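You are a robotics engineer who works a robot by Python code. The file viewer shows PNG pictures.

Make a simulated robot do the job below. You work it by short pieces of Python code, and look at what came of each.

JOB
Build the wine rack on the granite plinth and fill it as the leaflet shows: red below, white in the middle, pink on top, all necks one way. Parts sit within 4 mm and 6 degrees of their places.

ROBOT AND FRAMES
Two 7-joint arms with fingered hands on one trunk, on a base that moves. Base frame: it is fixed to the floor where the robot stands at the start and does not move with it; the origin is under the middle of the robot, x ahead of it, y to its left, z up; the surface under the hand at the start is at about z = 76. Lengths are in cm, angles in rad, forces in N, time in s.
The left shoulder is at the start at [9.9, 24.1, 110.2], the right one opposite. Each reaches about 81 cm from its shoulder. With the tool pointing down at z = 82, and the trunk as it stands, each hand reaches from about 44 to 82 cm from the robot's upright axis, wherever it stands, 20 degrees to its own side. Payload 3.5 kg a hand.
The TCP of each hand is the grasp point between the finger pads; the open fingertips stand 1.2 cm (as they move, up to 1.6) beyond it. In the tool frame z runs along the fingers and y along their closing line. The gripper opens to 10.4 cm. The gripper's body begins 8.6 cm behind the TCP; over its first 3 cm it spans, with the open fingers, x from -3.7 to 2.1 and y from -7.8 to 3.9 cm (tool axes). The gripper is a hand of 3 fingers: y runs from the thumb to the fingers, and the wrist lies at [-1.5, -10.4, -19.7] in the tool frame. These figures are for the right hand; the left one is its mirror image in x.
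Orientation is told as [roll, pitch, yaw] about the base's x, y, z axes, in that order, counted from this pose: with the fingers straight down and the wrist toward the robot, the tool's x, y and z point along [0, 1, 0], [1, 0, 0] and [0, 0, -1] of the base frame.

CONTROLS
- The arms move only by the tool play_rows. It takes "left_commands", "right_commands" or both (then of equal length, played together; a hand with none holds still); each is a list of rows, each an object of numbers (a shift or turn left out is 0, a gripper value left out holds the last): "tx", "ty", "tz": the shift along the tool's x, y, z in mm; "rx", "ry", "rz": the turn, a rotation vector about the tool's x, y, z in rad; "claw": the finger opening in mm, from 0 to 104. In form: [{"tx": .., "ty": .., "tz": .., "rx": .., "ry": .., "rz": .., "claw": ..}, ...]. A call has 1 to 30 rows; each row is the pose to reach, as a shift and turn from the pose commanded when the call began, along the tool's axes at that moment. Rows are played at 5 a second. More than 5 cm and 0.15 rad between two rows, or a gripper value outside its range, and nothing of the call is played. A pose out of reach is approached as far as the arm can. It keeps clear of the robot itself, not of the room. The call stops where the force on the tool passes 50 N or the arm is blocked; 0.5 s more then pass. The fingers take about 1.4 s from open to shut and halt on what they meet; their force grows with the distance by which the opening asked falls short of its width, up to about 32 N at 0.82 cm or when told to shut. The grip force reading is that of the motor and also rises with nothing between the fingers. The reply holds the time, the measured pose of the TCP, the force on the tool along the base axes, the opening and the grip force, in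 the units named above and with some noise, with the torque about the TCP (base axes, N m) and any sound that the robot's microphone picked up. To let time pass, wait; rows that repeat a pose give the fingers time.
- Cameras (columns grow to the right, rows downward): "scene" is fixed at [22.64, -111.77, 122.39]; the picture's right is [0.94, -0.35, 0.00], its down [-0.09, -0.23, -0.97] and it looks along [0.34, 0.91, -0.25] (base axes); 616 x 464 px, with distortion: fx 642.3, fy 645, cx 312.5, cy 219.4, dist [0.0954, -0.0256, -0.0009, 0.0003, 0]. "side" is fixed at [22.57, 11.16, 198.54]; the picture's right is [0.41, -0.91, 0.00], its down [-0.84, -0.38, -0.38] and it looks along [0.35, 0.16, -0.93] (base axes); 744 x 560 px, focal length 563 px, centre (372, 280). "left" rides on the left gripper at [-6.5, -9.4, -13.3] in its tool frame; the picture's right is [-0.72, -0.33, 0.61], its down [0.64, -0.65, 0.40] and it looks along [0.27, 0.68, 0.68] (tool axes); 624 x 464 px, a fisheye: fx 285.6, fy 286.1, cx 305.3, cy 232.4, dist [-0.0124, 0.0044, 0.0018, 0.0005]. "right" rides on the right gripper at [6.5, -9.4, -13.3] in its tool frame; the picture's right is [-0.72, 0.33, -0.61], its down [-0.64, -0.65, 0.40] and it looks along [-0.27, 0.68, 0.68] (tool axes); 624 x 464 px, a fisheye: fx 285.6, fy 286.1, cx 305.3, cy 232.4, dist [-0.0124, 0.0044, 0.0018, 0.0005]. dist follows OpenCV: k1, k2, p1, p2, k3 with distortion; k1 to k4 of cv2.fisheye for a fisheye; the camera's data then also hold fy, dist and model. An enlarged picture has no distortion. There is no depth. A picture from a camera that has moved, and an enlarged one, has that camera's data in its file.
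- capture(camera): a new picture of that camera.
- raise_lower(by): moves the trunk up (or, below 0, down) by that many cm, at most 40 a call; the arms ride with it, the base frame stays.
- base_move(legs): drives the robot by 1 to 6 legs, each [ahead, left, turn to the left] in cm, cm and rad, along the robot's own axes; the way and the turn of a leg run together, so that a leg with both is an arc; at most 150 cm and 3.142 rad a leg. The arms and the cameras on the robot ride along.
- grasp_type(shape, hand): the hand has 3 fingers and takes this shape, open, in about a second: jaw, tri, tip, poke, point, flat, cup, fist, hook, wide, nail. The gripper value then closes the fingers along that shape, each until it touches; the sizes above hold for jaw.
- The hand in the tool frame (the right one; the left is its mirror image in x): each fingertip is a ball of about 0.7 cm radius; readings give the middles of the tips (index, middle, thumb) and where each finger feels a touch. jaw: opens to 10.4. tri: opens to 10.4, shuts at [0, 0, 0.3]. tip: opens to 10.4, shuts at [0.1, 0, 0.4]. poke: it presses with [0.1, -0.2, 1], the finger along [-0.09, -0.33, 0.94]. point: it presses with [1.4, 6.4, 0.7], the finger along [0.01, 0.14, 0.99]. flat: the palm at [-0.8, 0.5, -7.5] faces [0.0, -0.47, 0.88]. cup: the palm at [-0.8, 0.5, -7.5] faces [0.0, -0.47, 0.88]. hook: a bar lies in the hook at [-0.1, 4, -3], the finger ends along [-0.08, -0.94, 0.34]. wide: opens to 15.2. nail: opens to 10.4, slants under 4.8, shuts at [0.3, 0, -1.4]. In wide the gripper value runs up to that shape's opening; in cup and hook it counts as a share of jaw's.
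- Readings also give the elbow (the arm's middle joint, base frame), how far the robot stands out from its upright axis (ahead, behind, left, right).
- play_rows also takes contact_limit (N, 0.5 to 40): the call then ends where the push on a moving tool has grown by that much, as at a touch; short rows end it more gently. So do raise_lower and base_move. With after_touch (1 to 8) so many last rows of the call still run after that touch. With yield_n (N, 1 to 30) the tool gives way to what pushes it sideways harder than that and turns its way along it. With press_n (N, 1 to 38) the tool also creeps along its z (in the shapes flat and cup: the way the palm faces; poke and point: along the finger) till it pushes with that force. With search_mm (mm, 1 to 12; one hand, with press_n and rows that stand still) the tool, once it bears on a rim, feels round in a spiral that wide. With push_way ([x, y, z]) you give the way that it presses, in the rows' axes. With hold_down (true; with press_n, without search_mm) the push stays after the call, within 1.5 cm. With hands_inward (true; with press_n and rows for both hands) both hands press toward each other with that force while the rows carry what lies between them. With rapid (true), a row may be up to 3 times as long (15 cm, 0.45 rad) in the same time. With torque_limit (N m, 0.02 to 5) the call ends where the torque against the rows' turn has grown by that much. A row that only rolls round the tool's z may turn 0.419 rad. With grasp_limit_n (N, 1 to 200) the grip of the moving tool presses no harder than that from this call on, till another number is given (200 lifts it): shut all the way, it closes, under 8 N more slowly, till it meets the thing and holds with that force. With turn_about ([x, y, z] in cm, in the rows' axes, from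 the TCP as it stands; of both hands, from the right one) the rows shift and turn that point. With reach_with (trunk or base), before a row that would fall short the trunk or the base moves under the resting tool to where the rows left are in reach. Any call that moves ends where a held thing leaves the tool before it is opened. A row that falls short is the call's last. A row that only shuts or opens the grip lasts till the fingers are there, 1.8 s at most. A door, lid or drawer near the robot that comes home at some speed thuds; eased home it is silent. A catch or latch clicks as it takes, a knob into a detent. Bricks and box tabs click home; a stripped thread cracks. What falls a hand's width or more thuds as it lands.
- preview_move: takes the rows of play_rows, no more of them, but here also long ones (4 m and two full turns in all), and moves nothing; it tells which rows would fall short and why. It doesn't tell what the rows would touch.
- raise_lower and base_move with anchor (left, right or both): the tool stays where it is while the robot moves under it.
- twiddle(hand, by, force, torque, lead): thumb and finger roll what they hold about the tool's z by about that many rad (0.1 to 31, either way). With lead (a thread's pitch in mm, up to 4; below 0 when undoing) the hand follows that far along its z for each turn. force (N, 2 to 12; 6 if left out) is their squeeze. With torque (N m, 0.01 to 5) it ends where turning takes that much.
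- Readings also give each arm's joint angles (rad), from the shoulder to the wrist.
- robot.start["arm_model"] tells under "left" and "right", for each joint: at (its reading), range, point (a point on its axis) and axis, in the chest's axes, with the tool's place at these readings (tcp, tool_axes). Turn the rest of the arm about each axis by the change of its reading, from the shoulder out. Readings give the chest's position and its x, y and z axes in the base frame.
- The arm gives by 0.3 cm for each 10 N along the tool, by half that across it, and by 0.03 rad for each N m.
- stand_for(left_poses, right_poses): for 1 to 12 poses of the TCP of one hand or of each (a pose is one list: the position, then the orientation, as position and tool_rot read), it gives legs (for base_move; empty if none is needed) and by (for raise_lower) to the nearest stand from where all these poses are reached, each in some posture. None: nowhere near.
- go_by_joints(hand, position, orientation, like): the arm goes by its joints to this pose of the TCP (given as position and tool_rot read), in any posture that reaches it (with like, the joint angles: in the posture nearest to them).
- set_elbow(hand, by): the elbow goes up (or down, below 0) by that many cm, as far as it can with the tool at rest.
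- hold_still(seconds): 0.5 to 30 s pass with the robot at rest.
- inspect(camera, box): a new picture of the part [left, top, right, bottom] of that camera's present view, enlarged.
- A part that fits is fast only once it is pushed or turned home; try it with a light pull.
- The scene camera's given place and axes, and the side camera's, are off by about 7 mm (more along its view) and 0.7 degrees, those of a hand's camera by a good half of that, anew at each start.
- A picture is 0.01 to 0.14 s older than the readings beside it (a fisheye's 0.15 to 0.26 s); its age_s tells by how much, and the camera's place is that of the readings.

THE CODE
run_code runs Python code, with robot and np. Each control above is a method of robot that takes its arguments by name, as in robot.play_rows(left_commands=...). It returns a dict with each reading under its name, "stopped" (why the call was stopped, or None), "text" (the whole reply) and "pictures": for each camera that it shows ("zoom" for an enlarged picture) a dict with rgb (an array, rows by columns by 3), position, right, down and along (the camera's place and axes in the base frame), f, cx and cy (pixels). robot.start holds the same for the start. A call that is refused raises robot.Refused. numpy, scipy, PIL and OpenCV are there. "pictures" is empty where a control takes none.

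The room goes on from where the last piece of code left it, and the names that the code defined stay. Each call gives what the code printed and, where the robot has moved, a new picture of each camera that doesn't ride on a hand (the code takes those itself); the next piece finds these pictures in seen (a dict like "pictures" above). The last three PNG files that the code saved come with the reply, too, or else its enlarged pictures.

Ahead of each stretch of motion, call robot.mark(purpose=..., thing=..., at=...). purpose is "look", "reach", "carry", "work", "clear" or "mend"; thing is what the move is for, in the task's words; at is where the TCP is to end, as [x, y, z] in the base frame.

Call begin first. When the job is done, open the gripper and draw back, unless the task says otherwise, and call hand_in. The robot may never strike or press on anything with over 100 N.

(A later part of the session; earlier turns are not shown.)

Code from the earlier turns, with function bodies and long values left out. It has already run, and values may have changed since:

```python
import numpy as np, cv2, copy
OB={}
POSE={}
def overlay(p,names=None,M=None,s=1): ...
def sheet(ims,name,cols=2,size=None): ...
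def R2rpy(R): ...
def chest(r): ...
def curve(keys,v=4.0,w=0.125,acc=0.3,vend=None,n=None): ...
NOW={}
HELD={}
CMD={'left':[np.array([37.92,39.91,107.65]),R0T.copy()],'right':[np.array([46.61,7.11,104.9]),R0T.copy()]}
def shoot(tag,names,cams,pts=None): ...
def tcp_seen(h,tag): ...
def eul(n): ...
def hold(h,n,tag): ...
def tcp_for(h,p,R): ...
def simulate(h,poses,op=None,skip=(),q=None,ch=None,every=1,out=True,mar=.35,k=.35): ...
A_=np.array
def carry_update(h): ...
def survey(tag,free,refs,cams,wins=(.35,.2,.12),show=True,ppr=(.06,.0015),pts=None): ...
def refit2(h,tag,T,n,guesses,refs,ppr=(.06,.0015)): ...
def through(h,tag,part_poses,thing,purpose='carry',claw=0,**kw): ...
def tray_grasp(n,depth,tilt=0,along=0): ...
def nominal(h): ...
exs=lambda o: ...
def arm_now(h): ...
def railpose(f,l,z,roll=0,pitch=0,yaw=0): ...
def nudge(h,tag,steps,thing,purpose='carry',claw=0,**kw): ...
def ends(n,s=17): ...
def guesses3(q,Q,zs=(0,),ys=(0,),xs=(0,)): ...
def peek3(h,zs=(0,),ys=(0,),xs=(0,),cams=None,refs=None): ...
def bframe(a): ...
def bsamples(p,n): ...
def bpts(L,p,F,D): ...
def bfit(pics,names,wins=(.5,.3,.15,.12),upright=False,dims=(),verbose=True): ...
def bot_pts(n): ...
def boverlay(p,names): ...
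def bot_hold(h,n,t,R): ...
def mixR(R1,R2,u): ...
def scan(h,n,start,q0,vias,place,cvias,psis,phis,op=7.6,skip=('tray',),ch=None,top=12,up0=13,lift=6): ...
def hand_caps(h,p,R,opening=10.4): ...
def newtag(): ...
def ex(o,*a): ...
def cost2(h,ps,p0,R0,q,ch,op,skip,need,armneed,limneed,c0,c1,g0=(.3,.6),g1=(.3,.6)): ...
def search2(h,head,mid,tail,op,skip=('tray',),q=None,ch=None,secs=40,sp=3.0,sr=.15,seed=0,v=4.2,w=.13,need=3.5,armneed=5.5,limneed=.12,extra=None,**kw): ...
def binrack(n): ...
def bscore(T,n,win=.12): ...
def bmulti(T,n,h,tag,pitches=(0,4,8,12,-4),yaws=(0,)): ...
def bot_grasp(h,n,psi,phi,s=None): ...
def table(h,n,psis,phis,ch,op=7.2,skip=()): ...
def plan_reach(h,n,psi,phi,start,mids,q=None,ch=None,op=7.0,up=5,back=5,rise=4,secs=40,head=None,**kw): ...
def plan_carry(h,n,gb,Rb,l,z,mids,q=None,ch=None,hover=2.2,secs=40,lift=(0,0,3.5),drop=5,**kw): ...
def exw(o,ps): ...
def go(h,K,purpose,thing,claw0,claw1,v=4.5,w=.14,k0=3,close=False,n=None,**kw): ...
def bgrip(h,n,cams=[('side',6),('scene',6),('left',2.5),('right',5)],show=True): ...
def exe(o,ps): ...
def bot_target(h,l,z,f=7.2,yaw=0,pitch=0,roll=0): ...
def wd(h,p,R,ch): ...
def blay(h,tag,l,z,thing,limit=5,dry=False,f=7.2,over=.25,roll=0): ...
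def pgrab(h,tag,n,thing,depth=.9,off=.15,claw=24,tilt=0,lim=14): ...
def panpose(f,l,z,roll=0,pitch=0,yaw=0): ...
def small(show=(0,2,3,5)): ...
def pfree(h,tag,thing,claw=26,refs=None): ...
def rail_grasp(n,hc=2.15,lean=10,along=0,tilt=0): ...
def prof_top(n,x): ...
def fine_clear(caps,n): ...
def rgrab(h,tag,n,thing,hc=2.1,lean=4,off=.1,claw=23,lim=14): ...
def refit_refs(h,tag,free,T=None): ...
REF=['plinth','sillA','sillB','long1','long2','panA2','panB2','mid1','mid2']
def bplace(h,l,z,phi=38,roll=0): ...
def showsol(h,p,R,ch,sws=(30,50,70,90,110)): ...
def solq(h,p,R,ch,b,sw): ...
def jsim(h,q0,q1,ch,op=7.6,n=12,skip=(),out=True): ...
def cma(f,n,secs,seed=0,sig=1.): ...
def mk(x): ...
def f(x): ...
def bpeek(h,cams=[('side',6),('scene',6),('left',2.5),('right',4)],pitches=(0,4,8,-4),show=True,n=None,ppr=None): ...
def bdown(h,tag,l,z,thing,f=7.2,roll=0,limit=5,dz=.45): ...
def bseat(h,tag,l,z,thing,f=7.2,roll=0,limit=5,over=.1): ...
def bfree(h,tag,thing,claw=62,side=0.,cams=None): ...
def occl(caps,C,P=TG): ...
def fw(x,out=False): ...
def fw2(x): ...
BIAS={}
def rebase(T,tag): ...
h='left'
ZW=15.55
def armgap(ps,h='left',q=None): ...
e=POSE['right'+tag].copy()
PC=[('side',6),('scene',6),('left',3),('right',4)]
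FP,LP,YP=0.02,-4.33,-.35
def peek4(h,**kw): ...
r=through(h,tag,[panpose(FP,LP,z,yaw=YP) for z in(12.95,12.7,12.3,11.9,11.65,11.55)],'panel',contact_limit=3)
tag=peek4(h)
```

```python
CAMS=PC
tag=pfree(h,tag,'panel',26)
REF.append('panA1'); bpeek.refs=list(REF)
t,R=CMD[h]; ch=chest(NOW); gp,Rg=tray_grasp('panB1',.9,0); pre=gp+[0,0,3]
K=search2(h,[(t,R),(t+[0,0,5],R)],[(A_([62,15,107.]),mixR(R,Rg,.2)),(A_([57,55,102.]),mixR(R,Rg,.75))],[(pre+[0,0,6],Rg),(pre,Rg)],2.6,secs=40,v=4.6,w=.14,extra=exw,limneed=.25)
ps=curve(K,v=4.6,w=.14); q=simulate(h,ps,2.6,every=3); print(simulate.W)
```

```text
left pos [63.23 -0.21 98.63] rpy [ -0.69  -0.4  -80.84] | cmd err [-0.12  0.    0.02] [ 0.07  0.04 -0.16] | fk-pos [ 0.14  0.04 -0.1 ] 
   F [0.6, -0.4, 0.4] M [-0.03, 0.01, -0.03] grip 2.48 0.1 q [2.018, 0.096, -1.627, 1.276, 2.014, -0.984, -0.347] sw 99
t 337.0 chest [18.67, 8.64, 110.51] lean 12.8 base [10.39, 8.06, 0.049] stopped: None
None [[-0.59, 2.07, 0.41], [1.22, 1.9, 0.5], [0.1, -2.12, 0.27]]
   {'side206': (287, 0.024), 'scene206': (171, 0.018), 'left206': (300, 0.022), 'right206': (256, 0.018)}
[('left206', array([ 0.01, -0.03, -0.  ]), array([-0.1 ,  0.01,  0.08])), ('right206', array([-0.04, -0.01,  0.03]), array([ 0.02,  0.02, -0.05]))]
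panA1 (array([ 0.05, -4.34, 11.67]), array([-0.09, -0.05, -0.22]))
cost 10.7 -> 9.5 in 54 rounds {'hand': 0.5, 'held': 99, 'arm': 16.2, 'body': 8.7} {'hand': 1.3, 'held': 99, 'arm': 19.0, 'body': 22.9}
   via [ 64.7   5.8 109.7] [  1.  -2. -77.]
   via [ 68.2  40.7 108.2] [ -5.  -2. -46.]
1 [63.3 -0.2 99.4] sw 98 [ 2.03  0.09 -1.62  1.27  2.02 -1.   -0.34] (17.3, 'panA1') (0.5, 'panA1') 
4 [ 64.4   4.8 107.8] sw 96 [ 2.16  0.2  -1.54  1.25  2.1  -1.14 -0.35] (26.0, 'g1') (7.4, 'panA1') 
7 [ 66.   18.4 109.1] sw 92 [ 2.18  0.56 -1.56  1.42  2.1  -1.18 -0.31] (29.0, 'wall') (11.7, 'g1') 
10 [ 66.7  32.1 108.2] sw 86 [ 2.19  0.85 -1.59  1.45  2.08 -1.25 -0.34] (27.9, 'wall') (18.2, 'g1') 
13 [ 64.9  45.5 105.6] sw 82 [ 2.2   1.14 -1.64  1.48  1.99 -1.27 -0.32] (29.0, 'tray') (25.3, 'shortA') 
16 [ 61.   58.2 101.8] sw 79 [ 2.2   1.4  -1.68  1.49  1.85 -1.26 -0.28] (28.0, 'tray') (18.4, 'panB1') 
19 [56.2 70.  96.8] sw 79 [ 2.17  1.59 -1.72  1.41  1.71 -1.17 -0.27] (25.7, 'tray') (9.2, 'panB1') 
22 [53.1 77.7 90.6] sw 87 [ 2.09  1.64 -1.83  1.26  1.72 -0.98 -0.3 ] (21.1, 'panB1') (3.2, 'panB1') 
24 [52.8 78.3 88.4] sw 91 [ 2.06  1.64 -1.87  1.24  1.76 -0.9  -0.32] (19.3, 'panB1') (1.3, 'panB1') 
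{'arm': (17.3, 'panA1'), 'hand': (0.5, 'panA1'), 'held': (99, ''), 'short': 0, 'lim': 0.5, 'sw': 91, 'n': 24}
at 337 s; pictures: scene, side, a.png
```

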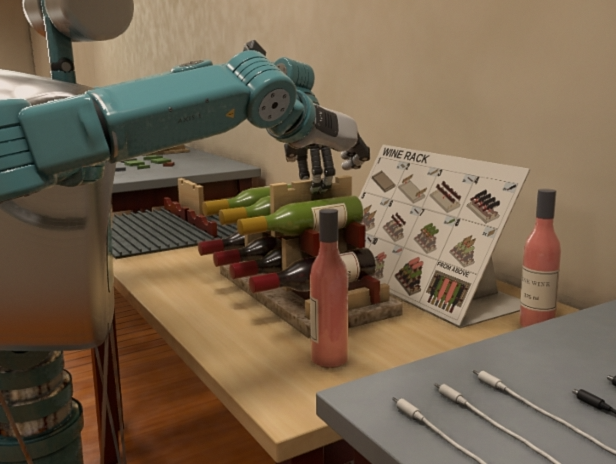

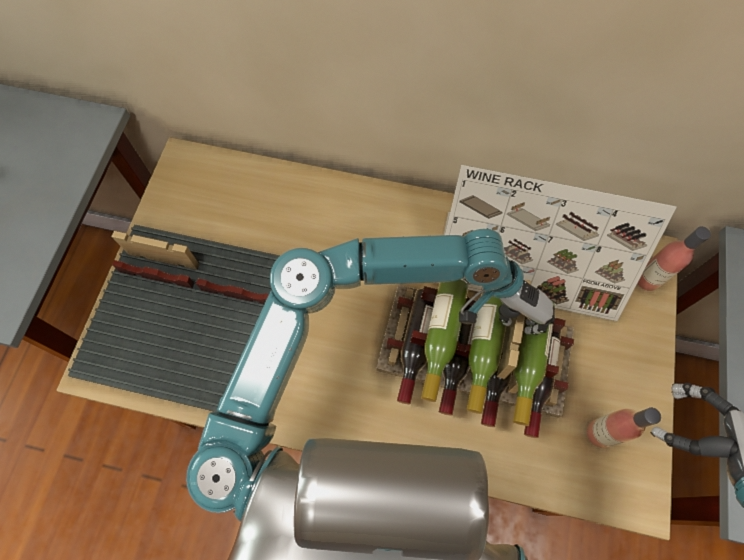

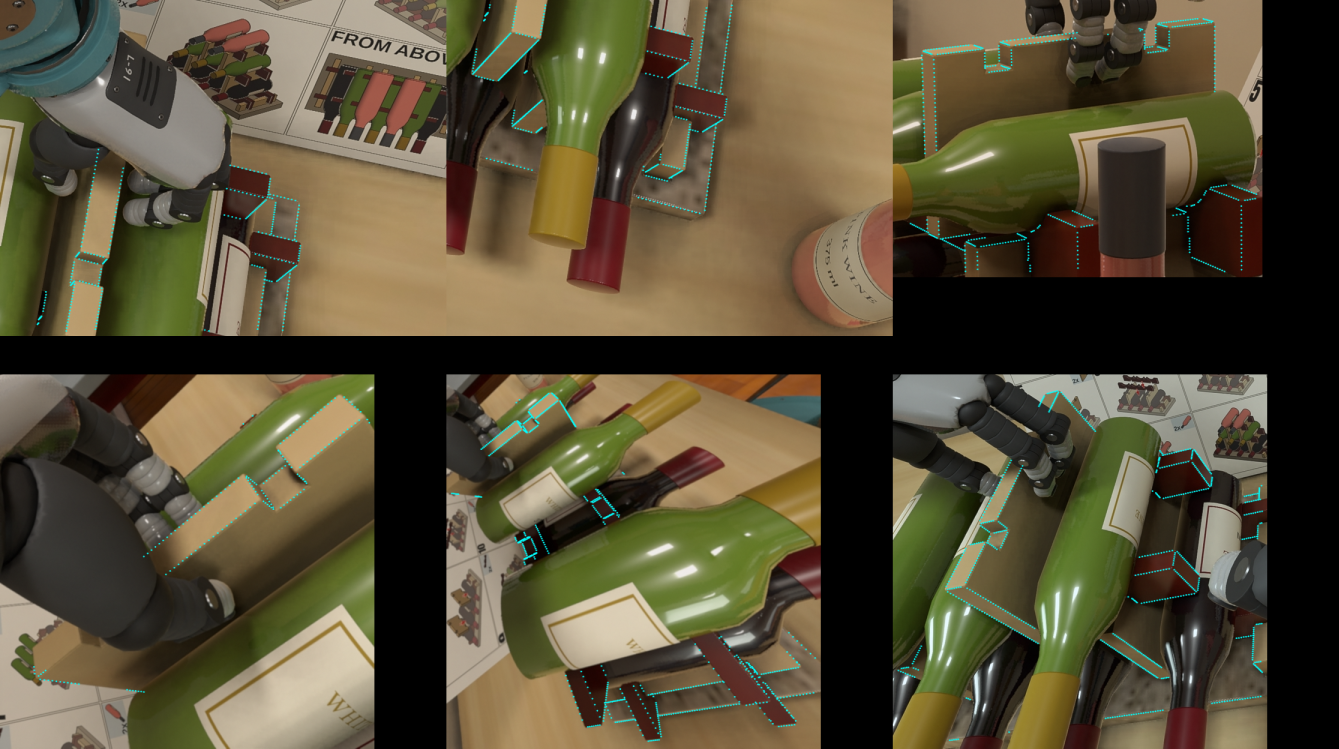

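```python
r=go(h,K,'reach','panel',26,26,v=4.6,w=.14)
tag=newtag(); p0=OB['panB1']['p'].copy(); survey(tag,{'panB1':[0,1,3,5]},['shortA','shortB'],[('side',6),('scene',6),('left',3)]); print(OB['panB1']['p']-p0,eul('panB1'))
```

```text
left pos [52.9  78.57 88.94] rpy [ 0.34 -0.11 11.06] | cmd err [0.07 0.27 0.5 ] [ 0.36 -0.05 -0.34] | fk-pos [-0.05 -0.06 -0.1 ] 
   F [0.5, 0.7, -0.2] M [0.01, 0.0, 0.0] grip 2.5 0.2 q [1.869, 1.634, -1.688, 1.232, 1.775, -0.906, -0.335] sw 92
t 342.3 chest [18.64, 8.61, 110.43] lean 12.9 base [10.39, 8.06, 0.049] stopped: None
None [[-0.59, 2.07, 0.41], [1.18, 2.0, 0.46], [0.1, -2.12, 0.27]]
   {'side207': (222, 0.02), 'scene207': (274, 0.022), 'left207': (335, 0.017)}
[('left207', array([-0.01,  0.08, -0.  ]), array([ 0.05, -0.01,  0.1 ]))]
[-0.01  0.01  0.  ] [  0.16  -0.   101.37]
at 342 s; pictures: scene, side, a.png
```

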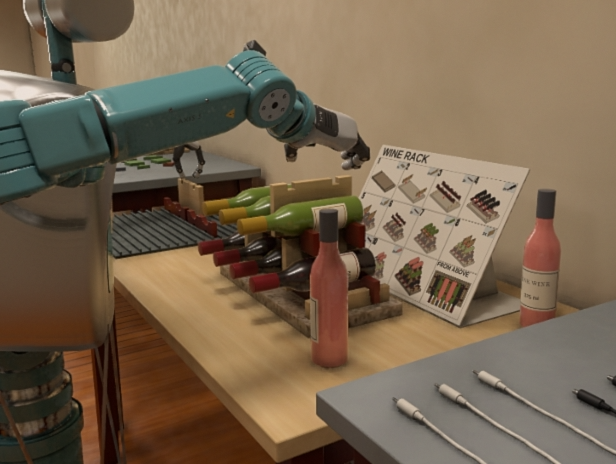

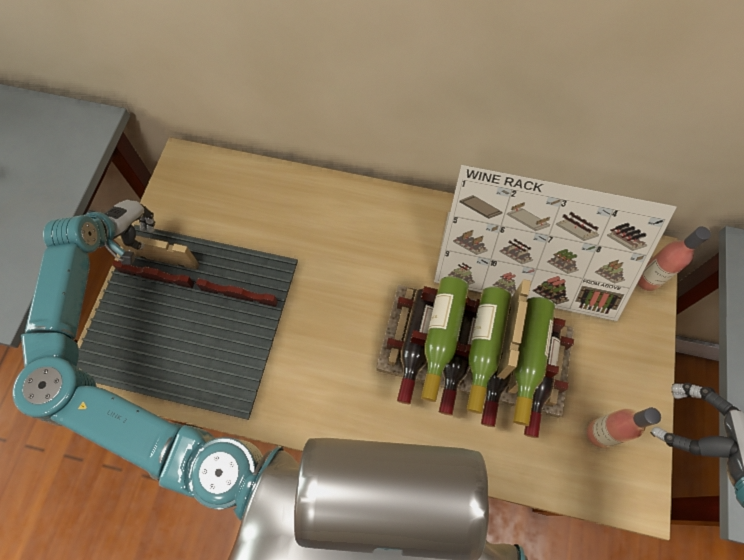

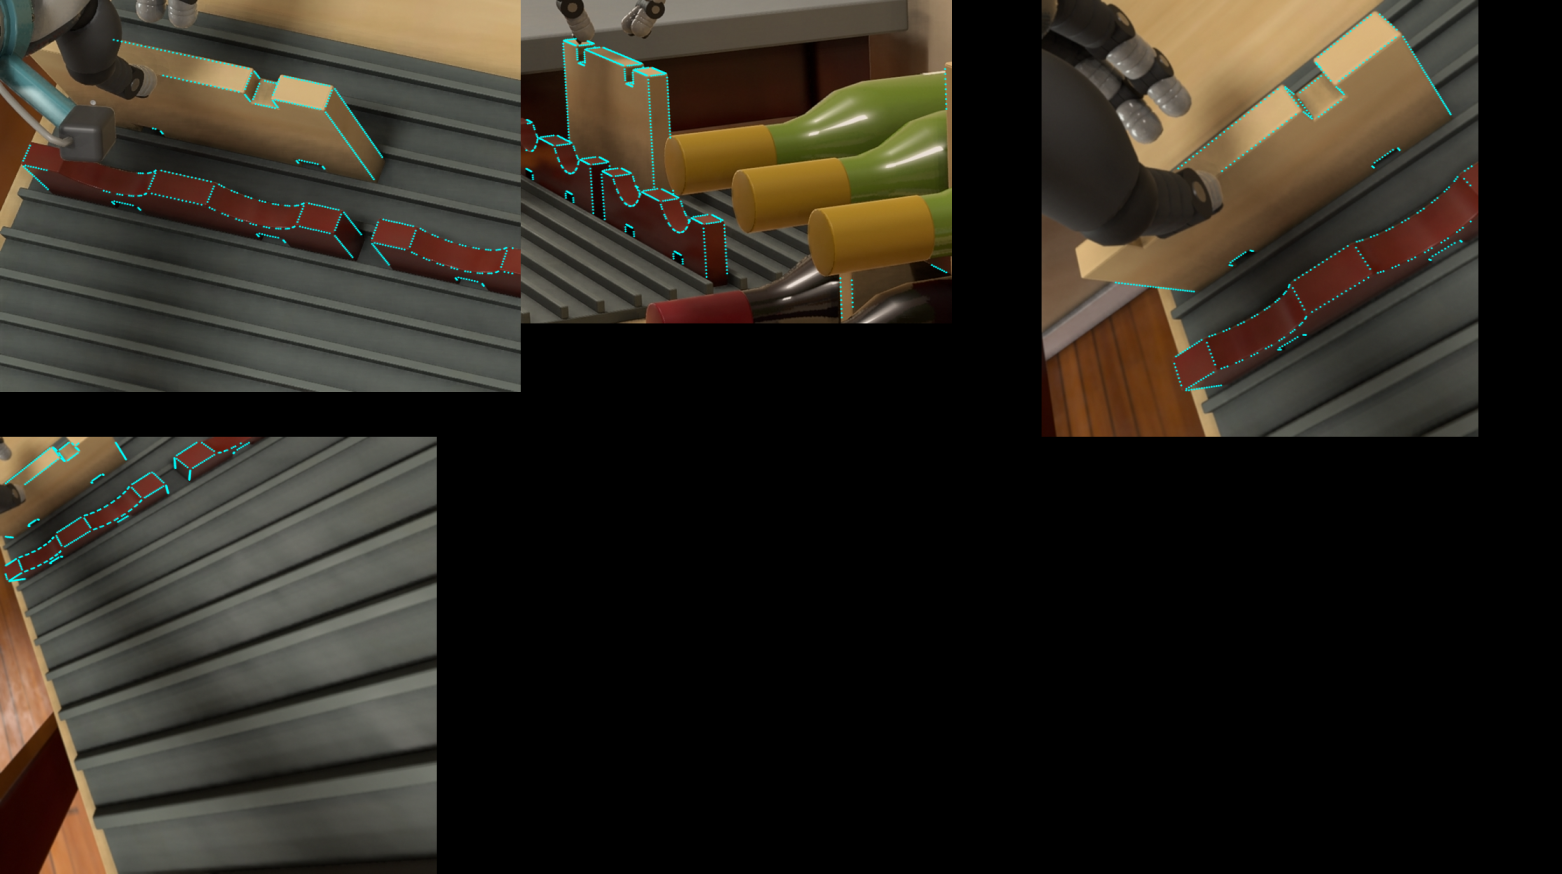

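```python
r=pgrab(h,tag,'panB1','panel',off=.05,claw=26)
tag=newtag(); survey(tag,{'panB1':range(6)},['shortA','shortB'],[('side',6),('scene',6),('left',3)]); hold(h,'panB1',tag); print(eul('panB1'))
nominal(h); t,R=tcp_seen(h,tag); CMD[h]=[t,R]; ch=chest(NOW)
tp,tR=tcp_for(h,*panpose(-.1,4.1,ZW+2.3,yaw=-.35)); print(tp,np.degrees(R2rpy(tR)))
Kc=search2(h,[(t,R),(t+[0,0,5],R)],[(A_([58,60,102.]),mixR(R,tR,.3)),(A_([63,22,112.]),mixR(R,tR,.85))],[(tp+[0,0,7],tR),(tp,tR)],1.4,secs=45,v=4.3,w=.135,need=4,extra=exe,limneed=.25)
ps=curve(Kc,v=4.3,w=.135); simulate(h,ps,1.4,every=2); print(simulate.W)
```

```text
left pos [52.86 78.07 85.53] rpy [ 0.    0.06 11.52] | cmd err [ 0.02 -0.24  0.09] [-0.01  0.06  0.14] | fk-pos [ 0.03  0.08 -0.17] 
   F [0.0, 0.1, 0.5] M [0.04, 0.0, 0.0] grip 1.21 14.0 q [1.801, 1.623, -1.749, 1.232, 1.838, -0.791, -0.347] sw 98
t 345.1 chest [18.64, 8.61, 110.42] lean 12.9 base [10.39, 8.06, 0.049] stopped: None
[[-0.62, 0.69, 0.38], [1.08, 0.66, 0.4], [-0.03, -0.75, 0.33]] [[-0.58, 1.21, 0.36], [1.14, 1.24, 0.33], [0.05, -1.49, 0.31]]
   {'side208': (204, 0.024), 'scene208': (243, 0.021), 'left208': (335, 0.023)}
[('left208', array([0.07, 0.09, 0.1 ]), array([ 0.04, -0.02,  0.08]))]
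in hand [ 0.12 -0.05  8.92] [-0.57  0.11  0.17]
[ -0.5   -0.11 101.48]
[ 61.79   8.1  104.89] [ -0.11   0.   -80.7 ]
cost 9.3 -> 7.9 in 64 rounds {'hand': 4.3, 'held': 0.6, 'arm': 20.1, 'body': 22.9} {'hand': 7.0, 'held': 1.5, 'arm': 23.6, 'body': 12.0}
   via [ 62.2  58.4 104.7] [ -6.  -3. -21.]
   via [ 66.1  32.8 113.7] [ -1.  -6. -55.]
1 [53.  78.2 86.3] sw 96 [ 1.82  1.63 -1.73  1.24  1.82 -0.82 -0.34] (21.0, 'shortB') (5.0, 'shortB') (0.1, 'tray') 
3 [54.  75.9 90.9] sw 88 [ 1.89  1.63 -1.63  1.3   1.75 -0.98 -0.3 ] (25.3, 'tray') (9.5, 'shortB') (4.0, 'shortA') 
5 [56.8 70.1 96.3] sw 80 [ 1.96  1.57 -1.54  1.37  1.76 -1.15 -0.3 ] (25.7, 'tray') (15.1, 'shortB') (8.2, 'shortA') 
7 [ 59.6  63.5 100.8] sw 76 [ 2.02  1.47 -1.49  1.4   1.82 -1.26 -0.31] (26.6, 'tray') (19.9, 'shortA') (12.6, 'shortA') 
9 [ 61.9  56.3 104.7] sw 74 [ 2.07  1.34 -1.45  1.44  1.88 -1.33 -0.31] (28.0, 'tray') (23.9, 'shortA') (16.3, 'shortA') 
11 [ 63.6  48.7 108. ] sw 73 [ 2.1   1.21 -1.42  1.46  1.94 -1.36 -0.3 ] (28.7, 'tray') (26.8, 'wall') (20.4, 'shortA') 
13 [ 64.8  40.8 110.7] sw 74 [ 2.13  1.05 -1.39  1.48  1.98 -1.36 -0.3 ] (28.9, 'tray') (26.7, 'mid1') (19.0, 'mid1') 
15 [ 65.1  32.5 112.4] sw 77 [ 2.14  0.88 -1.37  1.48  2.02 -1.35 -0.3 ] (29.1, 'table') (21.9, 'g1') (14.9, 'g1') 
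17 [ 64.5  24.1 113. ] sw 80 [ 2.15  0.7  -1.37  1.46  2.04 -1.34 -0.3 ] (29.1, 'table') (17.5, 'g1') (10.2, 'g1') 
19 [ 63.1  15.8 112.1] sw 85 [ 2.15  0.5  -1.38  1.43  2.05 -1.31 -0.29] (29.1, 'table') (14.5, 'g1') (6.8, 'g1') 
21 [ 62.    9.5 108.9] sw 88 [ 2.11  0.35 -1.4   1.41  2.02 -1.26 -0.31] (28.1, 'g1') (11.1, 'panA1') (4.0, 'g1') 
23 [ 61.8   8.1 105.5] sw 89 [ 2.05  0.34 -1.43  1.46  1.98 -1.2  -0.31] (24.5, 'g1') (7.4, 'panA1') (1.9, 'g2') 
24 [ 61.8   8.1 104.9] sw 89 [ 2.04  0.34 -1.44  1.47  1.98 -1.19 -0.31] (23.9, 'g1') (7.0, 'panA1') (1.5, 'g2') 
{'arm': (21.0, 'shortB'), 'hand': (5.0, 'shortB'), 'held': (0.1, 'tray'), 'short': 0, 'lim': 0.64, 'sw': 89, 'n': 24}
at 345 s; pictures: scene, side, a.png
```

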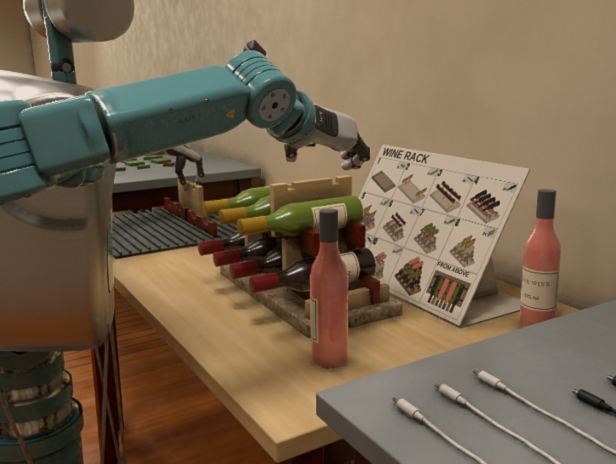

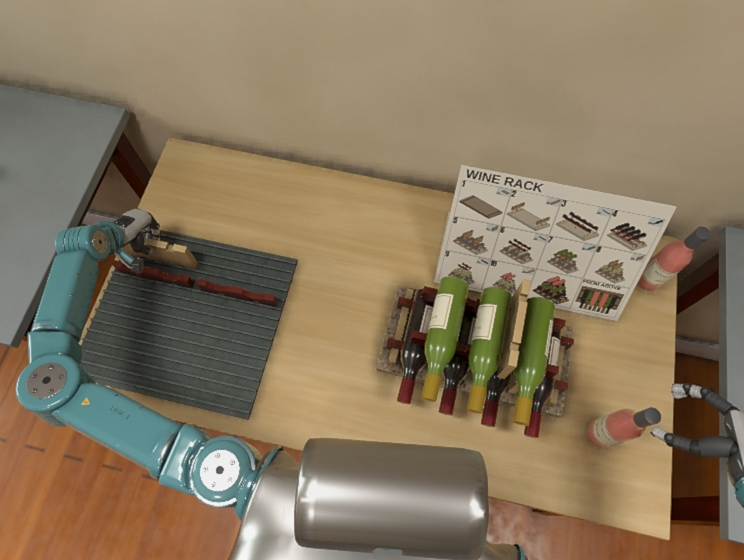

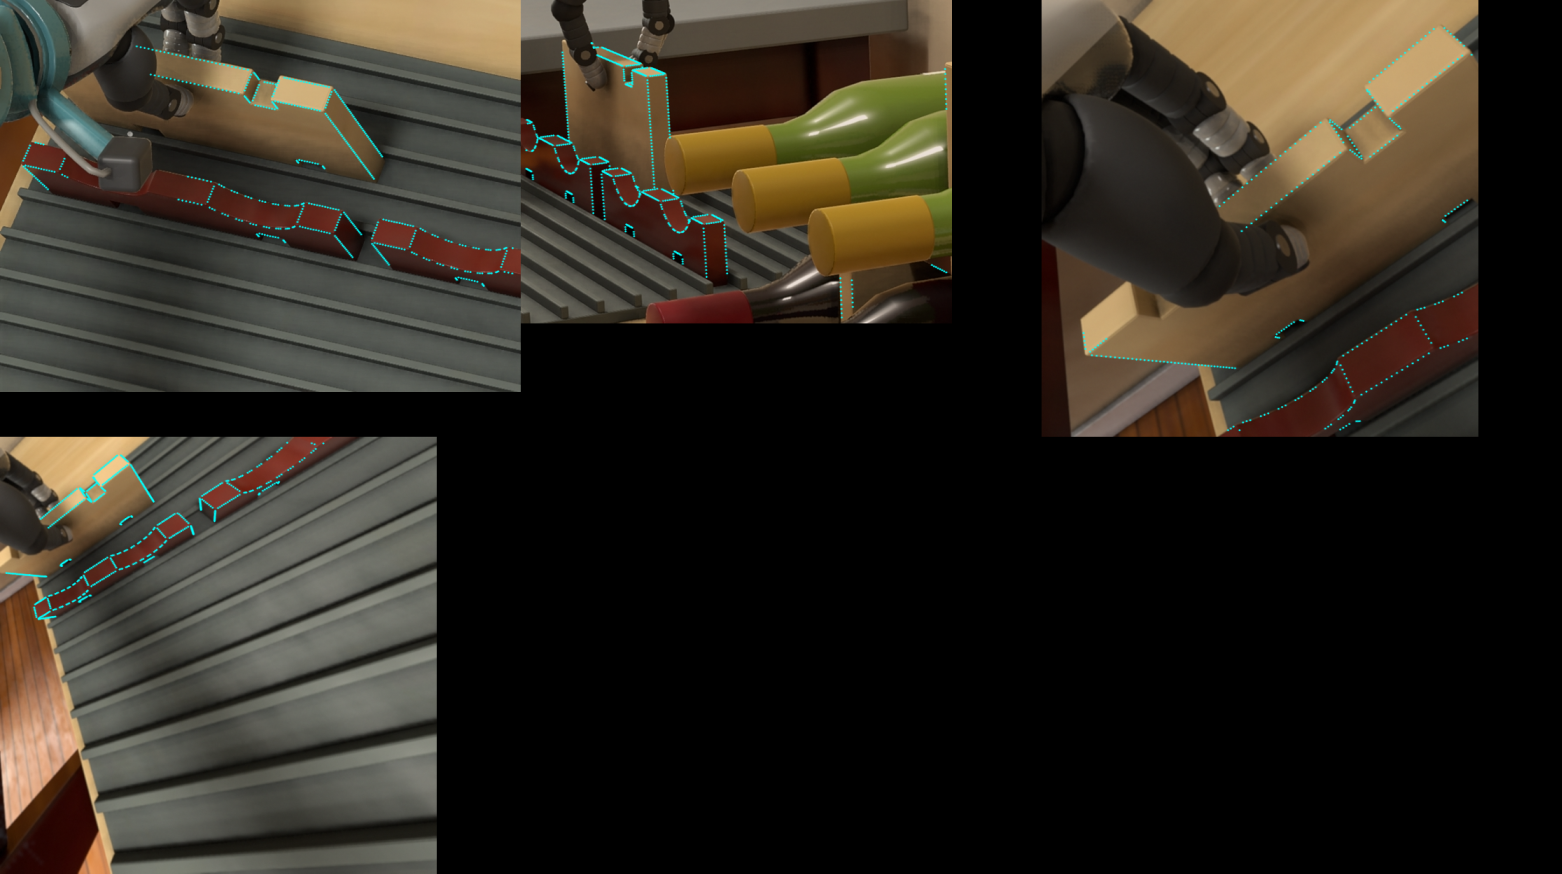

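```python
r=go(h,Kc,'carry','panel',0,0,v=4.3,w=.135)
tag=peek4(h,xs=(0,2,-2))
```

```text
left pos [ 61.59   7.98 105.13] rpy [ -0.4   -0.06 -81.07] | cmd err [-0.2  -0.12  0.24] [-0.1   0.28 -0.37] | fk-pos [ 0.08  0.06 -0.09] 
   F [0.2, 0.5, -1.9] M [-0.01, -0.01, -0.02] grip 0.99 14.2 q [2.044, 0.335, -1.435, 1.461, 1.984, -1.194, -0.314] sw 89
t 350.3 chest [18.62, 8.62, 110.44] lean 12.9 base [10.39, 8.06, 0.049] stopped: None
[[-0.57, 0.7, 0.38], [1.1, 0.69, 0.41], [0.01, -0.8, 0.34]] [[-0.58, 1.21, 0.36], [1.24, 1.18, 0.42], [0.02, -1.31, 0.33]]
[(337, 596), (337, 596), (342, 588)]
   {'side209': (494, 0.028), 'scene209': (190, 0.034), 'left209': (605, 0.028), 'right209': (607, 0.027)}
in hand [ 0.14 -0.16  8.81] [ 0.89  0.02 -0.97]
(array([-0.09,  4.12, 18.16]), array([0.73, 0.24, 0.3 ]))
cams (array([ 0.13, -0.01,  0.  ]), array([-0.17, -0.1 ,  0.08])) (array([ 0.1 , -0.08,  0.04]), array([ 0.01, -0.01,  0.07]))
at 350 s; pictures: scene, side, a.png
```

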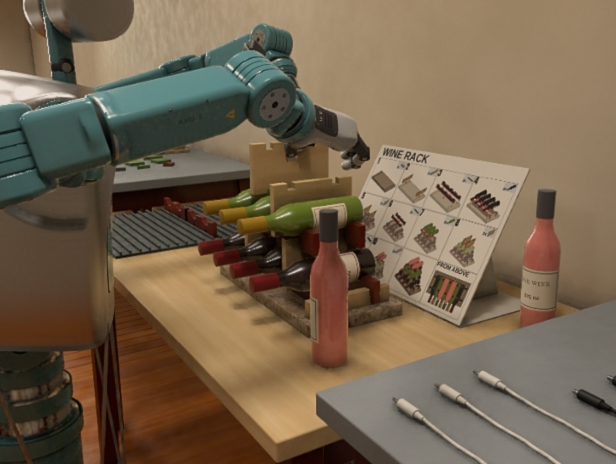

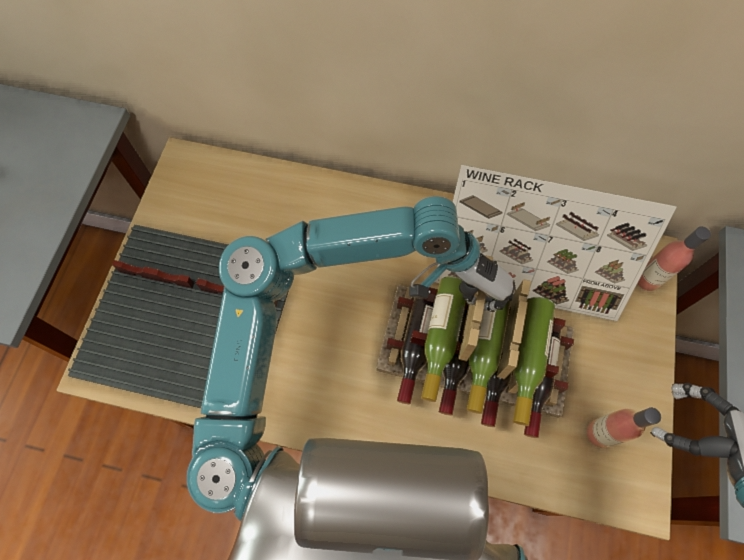

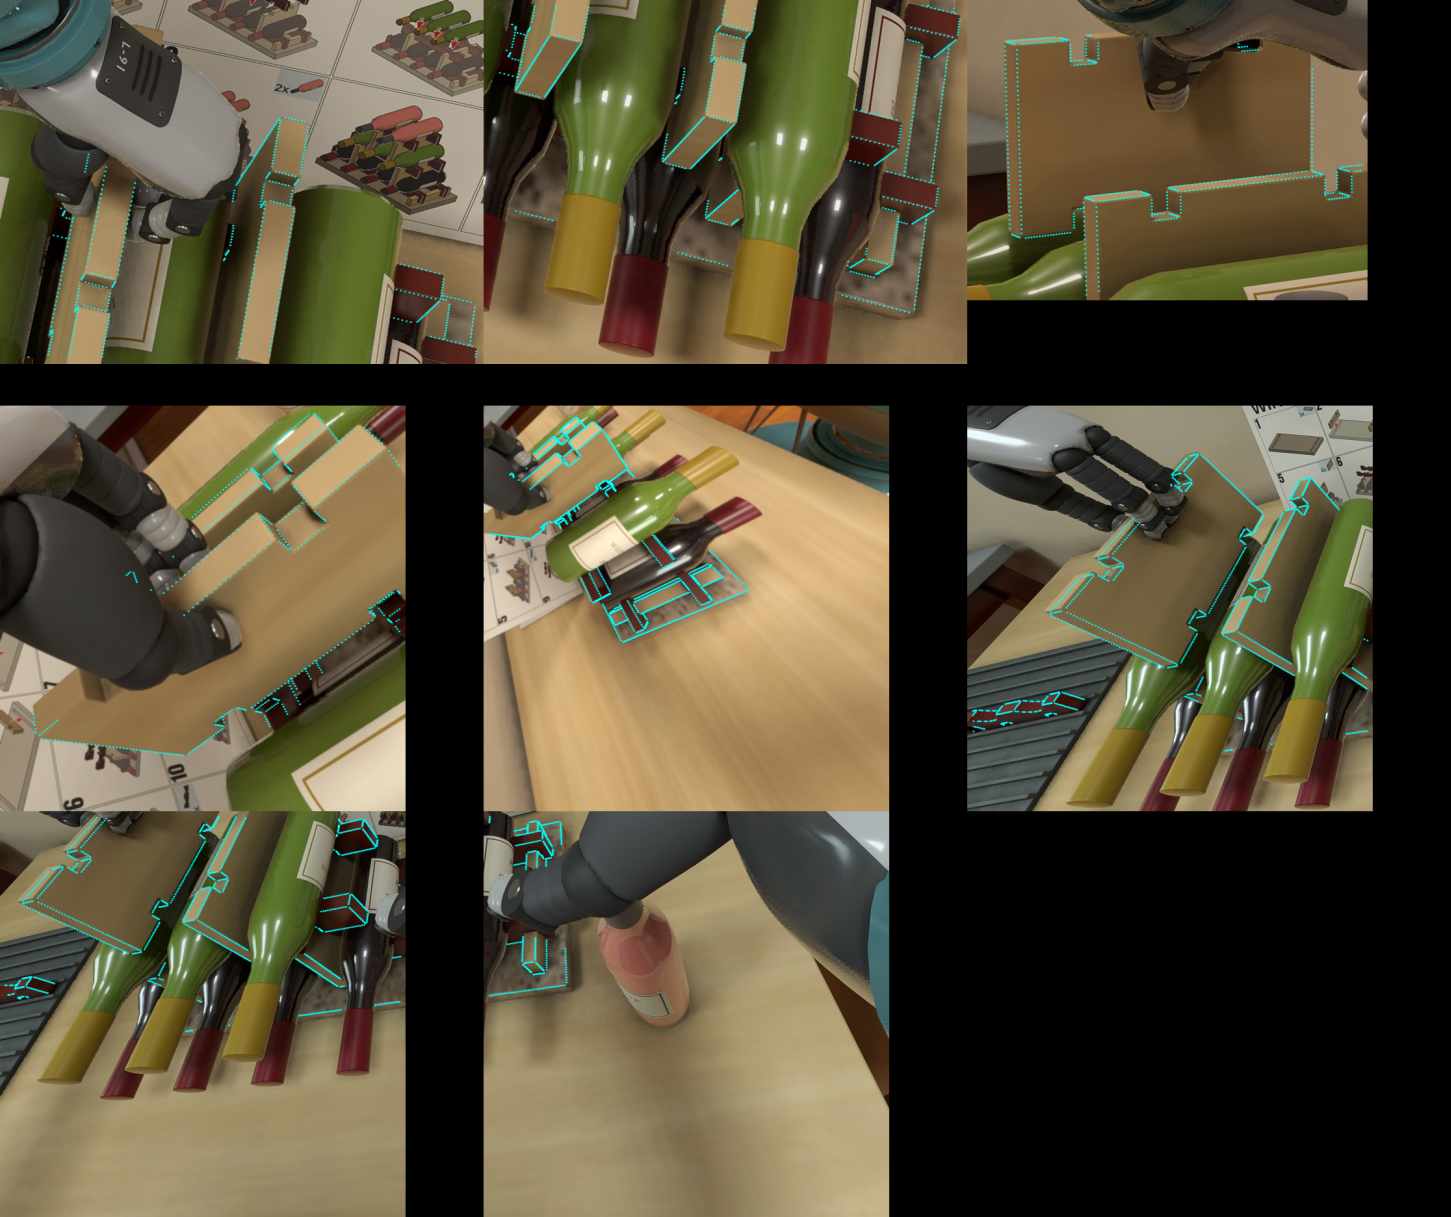

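```python
FP,LP,YP=0.04,4.2,-.25
r=through(h,tag,[panpose(-.02,4.2,17.4,.5,.1,0)]+[panpose(FP,LP+.07,z,.25,yaw=YP) for z in(16.4,15.4,14.6,14.25)],'panel',contact_limit=3)
tag=peek4(h)
```

```text
left pos [ 61.73   8.21 100.94] rpy [ -0.23  -0.8  -81.47] | cmd err [-0.14 -0.01 -0.23] [-0.19  0.18  0.09] | fk-pos [-0.07  0.09 -0.04] 
   F [0.1, 0.2, -2.3] M [0.01, -0.02, -0.02] grip 0.99 13.7 q [1.981, 0.375, -1.482, 1.536, 1.944, -1.105, -0.326] sw 90
t 352.3 chest [18.66, 8.6, 110.4] lean 12.9 base [10.39, 8.06, 0.049] stopped: None
[[-0.58, 0.69, 0.28], [1.07, 0.71, 0.42], [0.01, -0.82, 0.3]]
[(374, 602)]
   {'side210': (464, 0.025), 'scene210': (216, 0.028), 'left210': (507, 0.041), 'right210': (729, 0.021)}
in hand [ 0.11 -0.11  8.82] [ 0.58 -0.2  -1.19]
(array([-0.15,  4.27, 14.14]), array([-0.37,  0.38,  0.12]))
cams (array([-0.02,  0.07,  0.08]), array([-0.22, -0.08,  0.11])) (array([-0.02,  0.09,  0.03]), array([-0.03, -0.05, -0.08]))
at 352 s; pictures: scene, side, a.png
```

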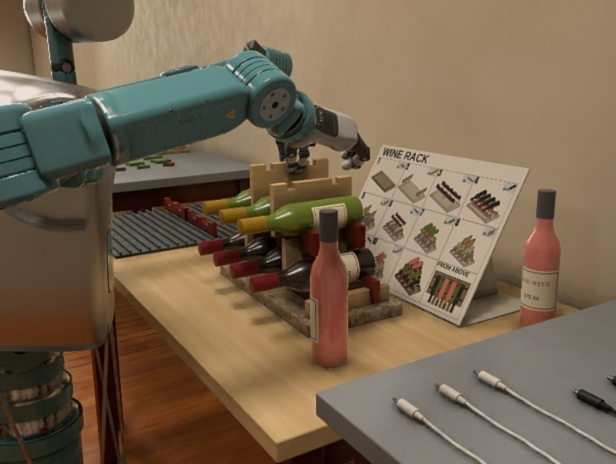

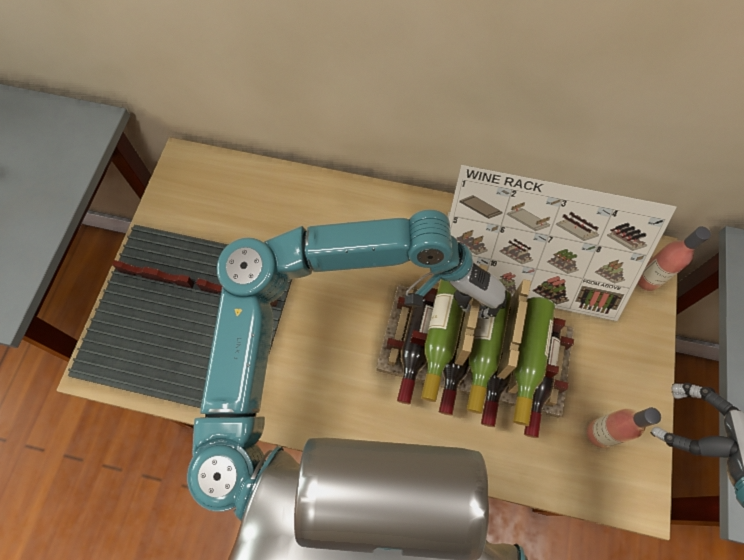

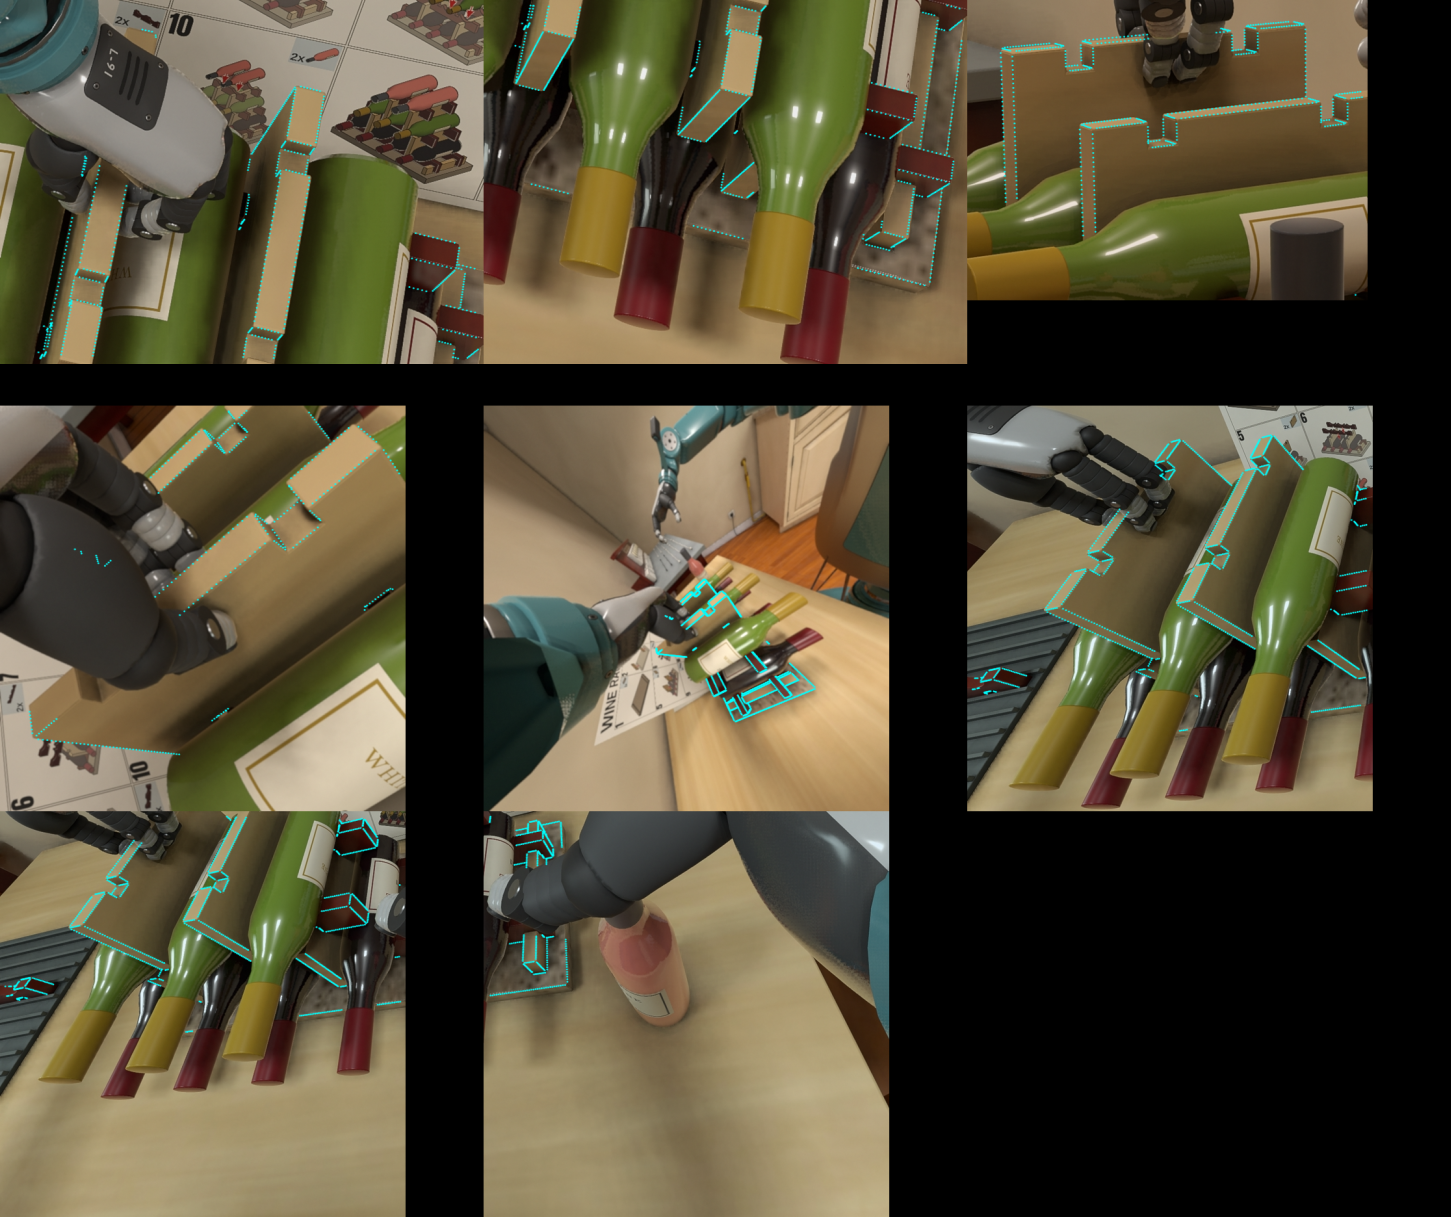

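```python
r=through(h,tag,[panpose(FP,LP,z,yaw=YP) for z in(14.15,13.85,13.4,13.08)],'panel',contact_limit=2.5); print(r['stopped'])
tag=peek4(h)
```

```text
left pos [ 61.8    8.07 100.1 ] rpy [  0.    -0.29 -81.47] | cmd err [-0.07 -0.13  0.09] [0.25 0.24 0.32] | fk-pos [-0.03  0.03 -0.06] 
   F [1.1, -0.2, -1.7] M [-0.02, -0.01, 0.0] grip 1.02 14.3 q [1.969, 0.368, -1.491, 1.538, 1.925, -1.094, -0.323] sw 90
t 353.5 chest [18.65, 8.61, 110.4] lean 12.9 base [10.39, 8.06, 0.049] stopped: None
[[-0.61, 0.65, 0.44], [1.08, 0.69, 0.37], [-0.02, -0.8, 0.29]]
None
[(296, 569)]
   {'side211': (476, 0.025), 'scene211': (207, 0.024), 'left211': (498, 0.03), 'right211': (728, 0.021)}
in hand [ 0.13 -0.12  8.78] [ 0.5  -0.12 -0.89]
(array([-0.01,  4.15, 13.37]), array([-0.01,  0.08, -0.19]))
cams (array([0.03, 0.08, 0.19]), array([-0.21, -0.04,  0.1 ])) (array([-0.02,  0.01,  0.05]), array([-0.01, -0.06, -0.04]))
at 353 s; pictures: scene, side, a.png
```

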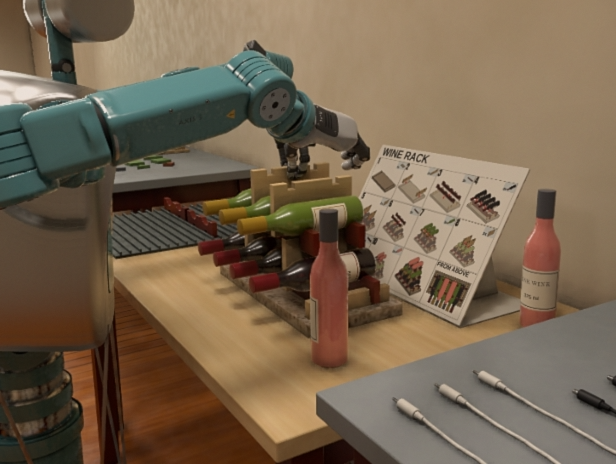

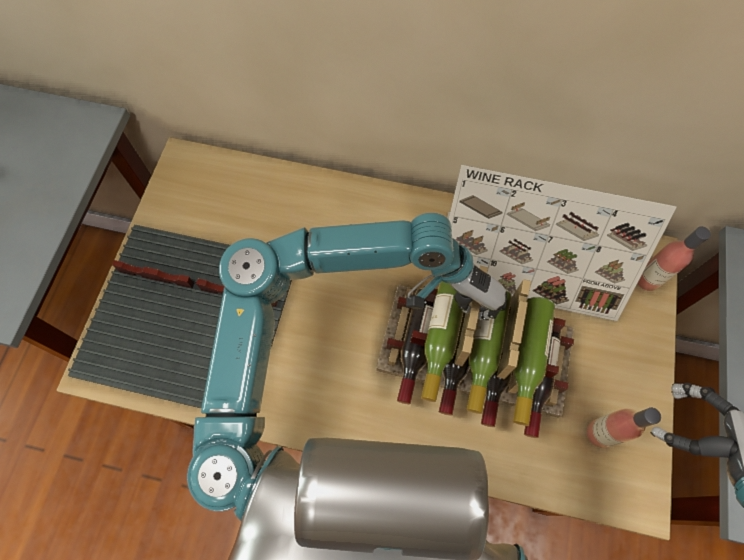

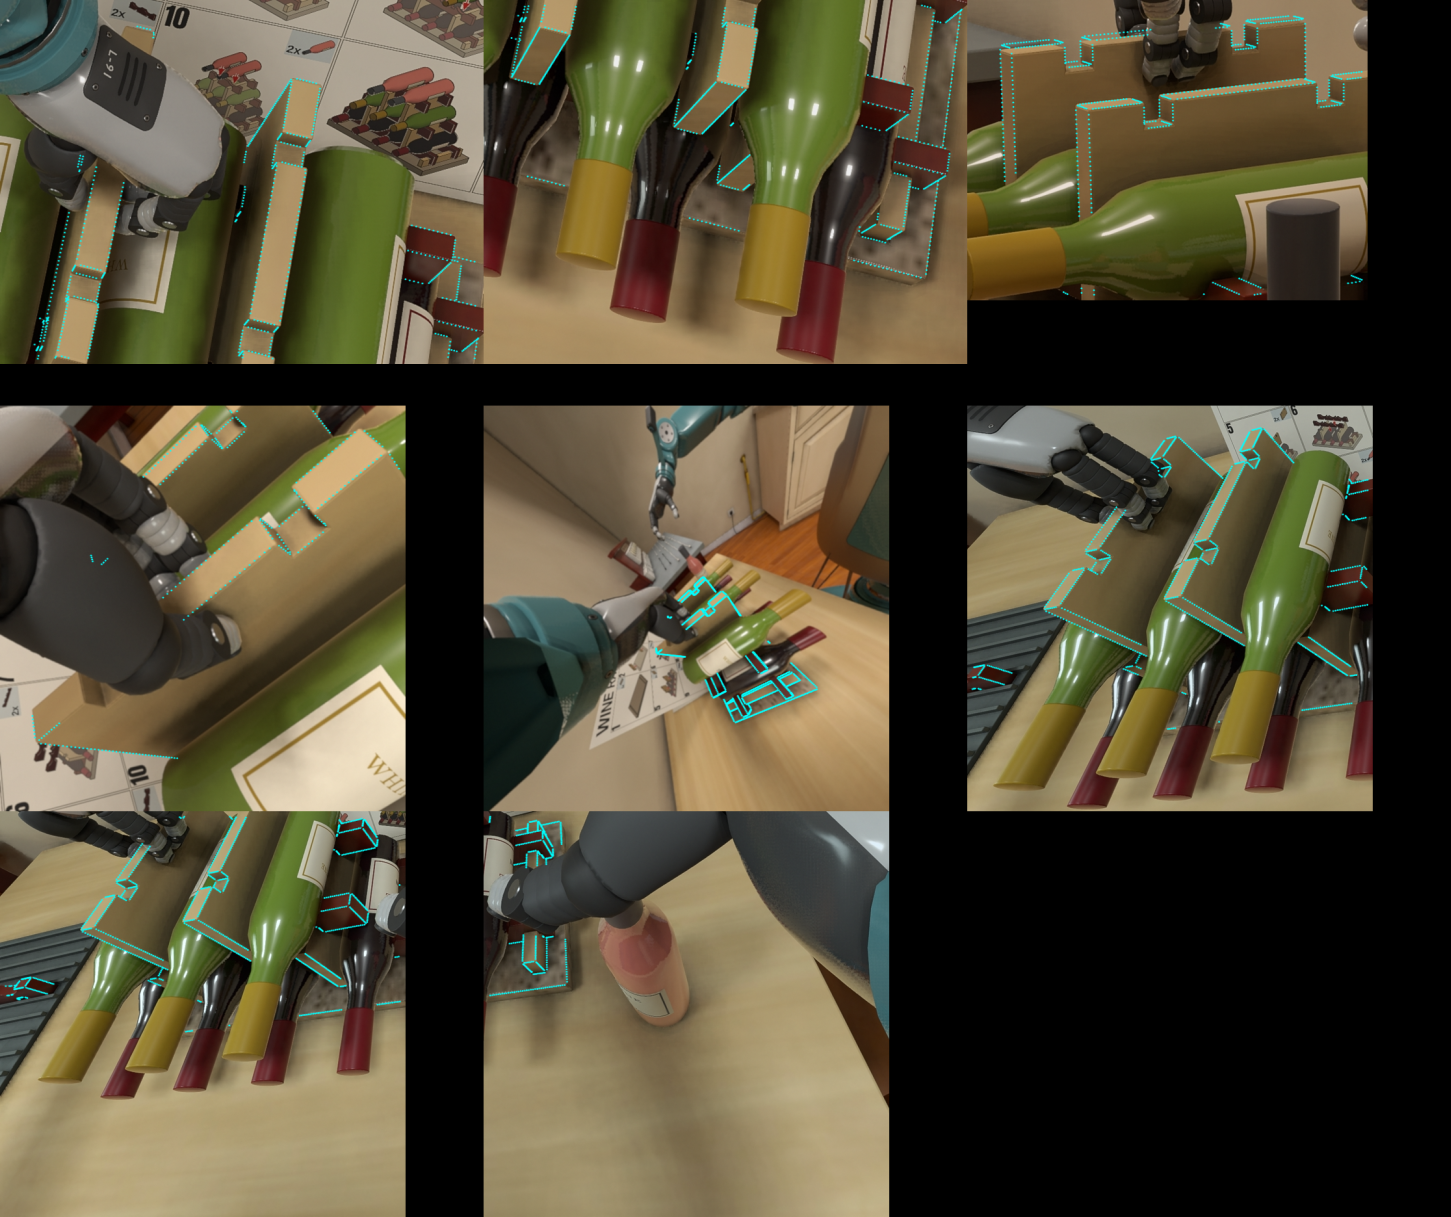

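```python
r=through(h,tag,[panpose(FP,LP,z,yaw=YP) for z in(13.1,12.75,12.3,11.9,11.65,11.5)],'panel',contact_limit=3); print(r['stopped'])
tag=peek4(h)
```

```text
left pos [61.88  8.16 99.75] rpy [  0.4   -0.52 -81.88] | cmd err [0. 0. 0.] [0. 0. 0.] | fk-pos [-0.08 -0.04  0.05] 
   F [-0.7, -0.3, -2.4] M [0.01, 0.0, -0.04] grip 1.02 14.3 q [1.96, 0.372, -1.487, 1.545, 1.916, -1.089, -0.332] sw 90
t 354.7 chest [18.65, 8.61, 110.4] lean 12.9 base [10.39, 8.06, 0.049] stopped: stopped in row 3 (left hand): the force on the tool changed by as much as was asked; the commanded pose now lies on the row's line, as far along as the tool got
[[-0.62, 0.68, 0.39], [1.14, 0.74, 0.39], [0.04, -0.81, 0.32]]
stopped in row 3 (left hand): the force on the tool changed by as much as was asked; the commanded pose now lies on the row's line, as far along as the tool got
[(377, 554)]
   {'side212': (466, 0.023), 'scene212': (231, 0.02), 'left212': (462, 0.028), 'right212': (736, 0.021)}
in hand [ 0.12 -0.1   8.79] [ 0.42 -0.09 -0.71]
(array([ 0.07,  4.1 , 12.86]), array([-0.18, -0.37, -0.79]))
cams (array([ 0.04, -0.01, -0.02]), array([-0.05, -0.07,  0.13])) (array([-0.02,  0.  ,  0.04]), array([ 0.02, -0.07, -0.04]))
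at 355 s; pictures: scene, side, a.png
```

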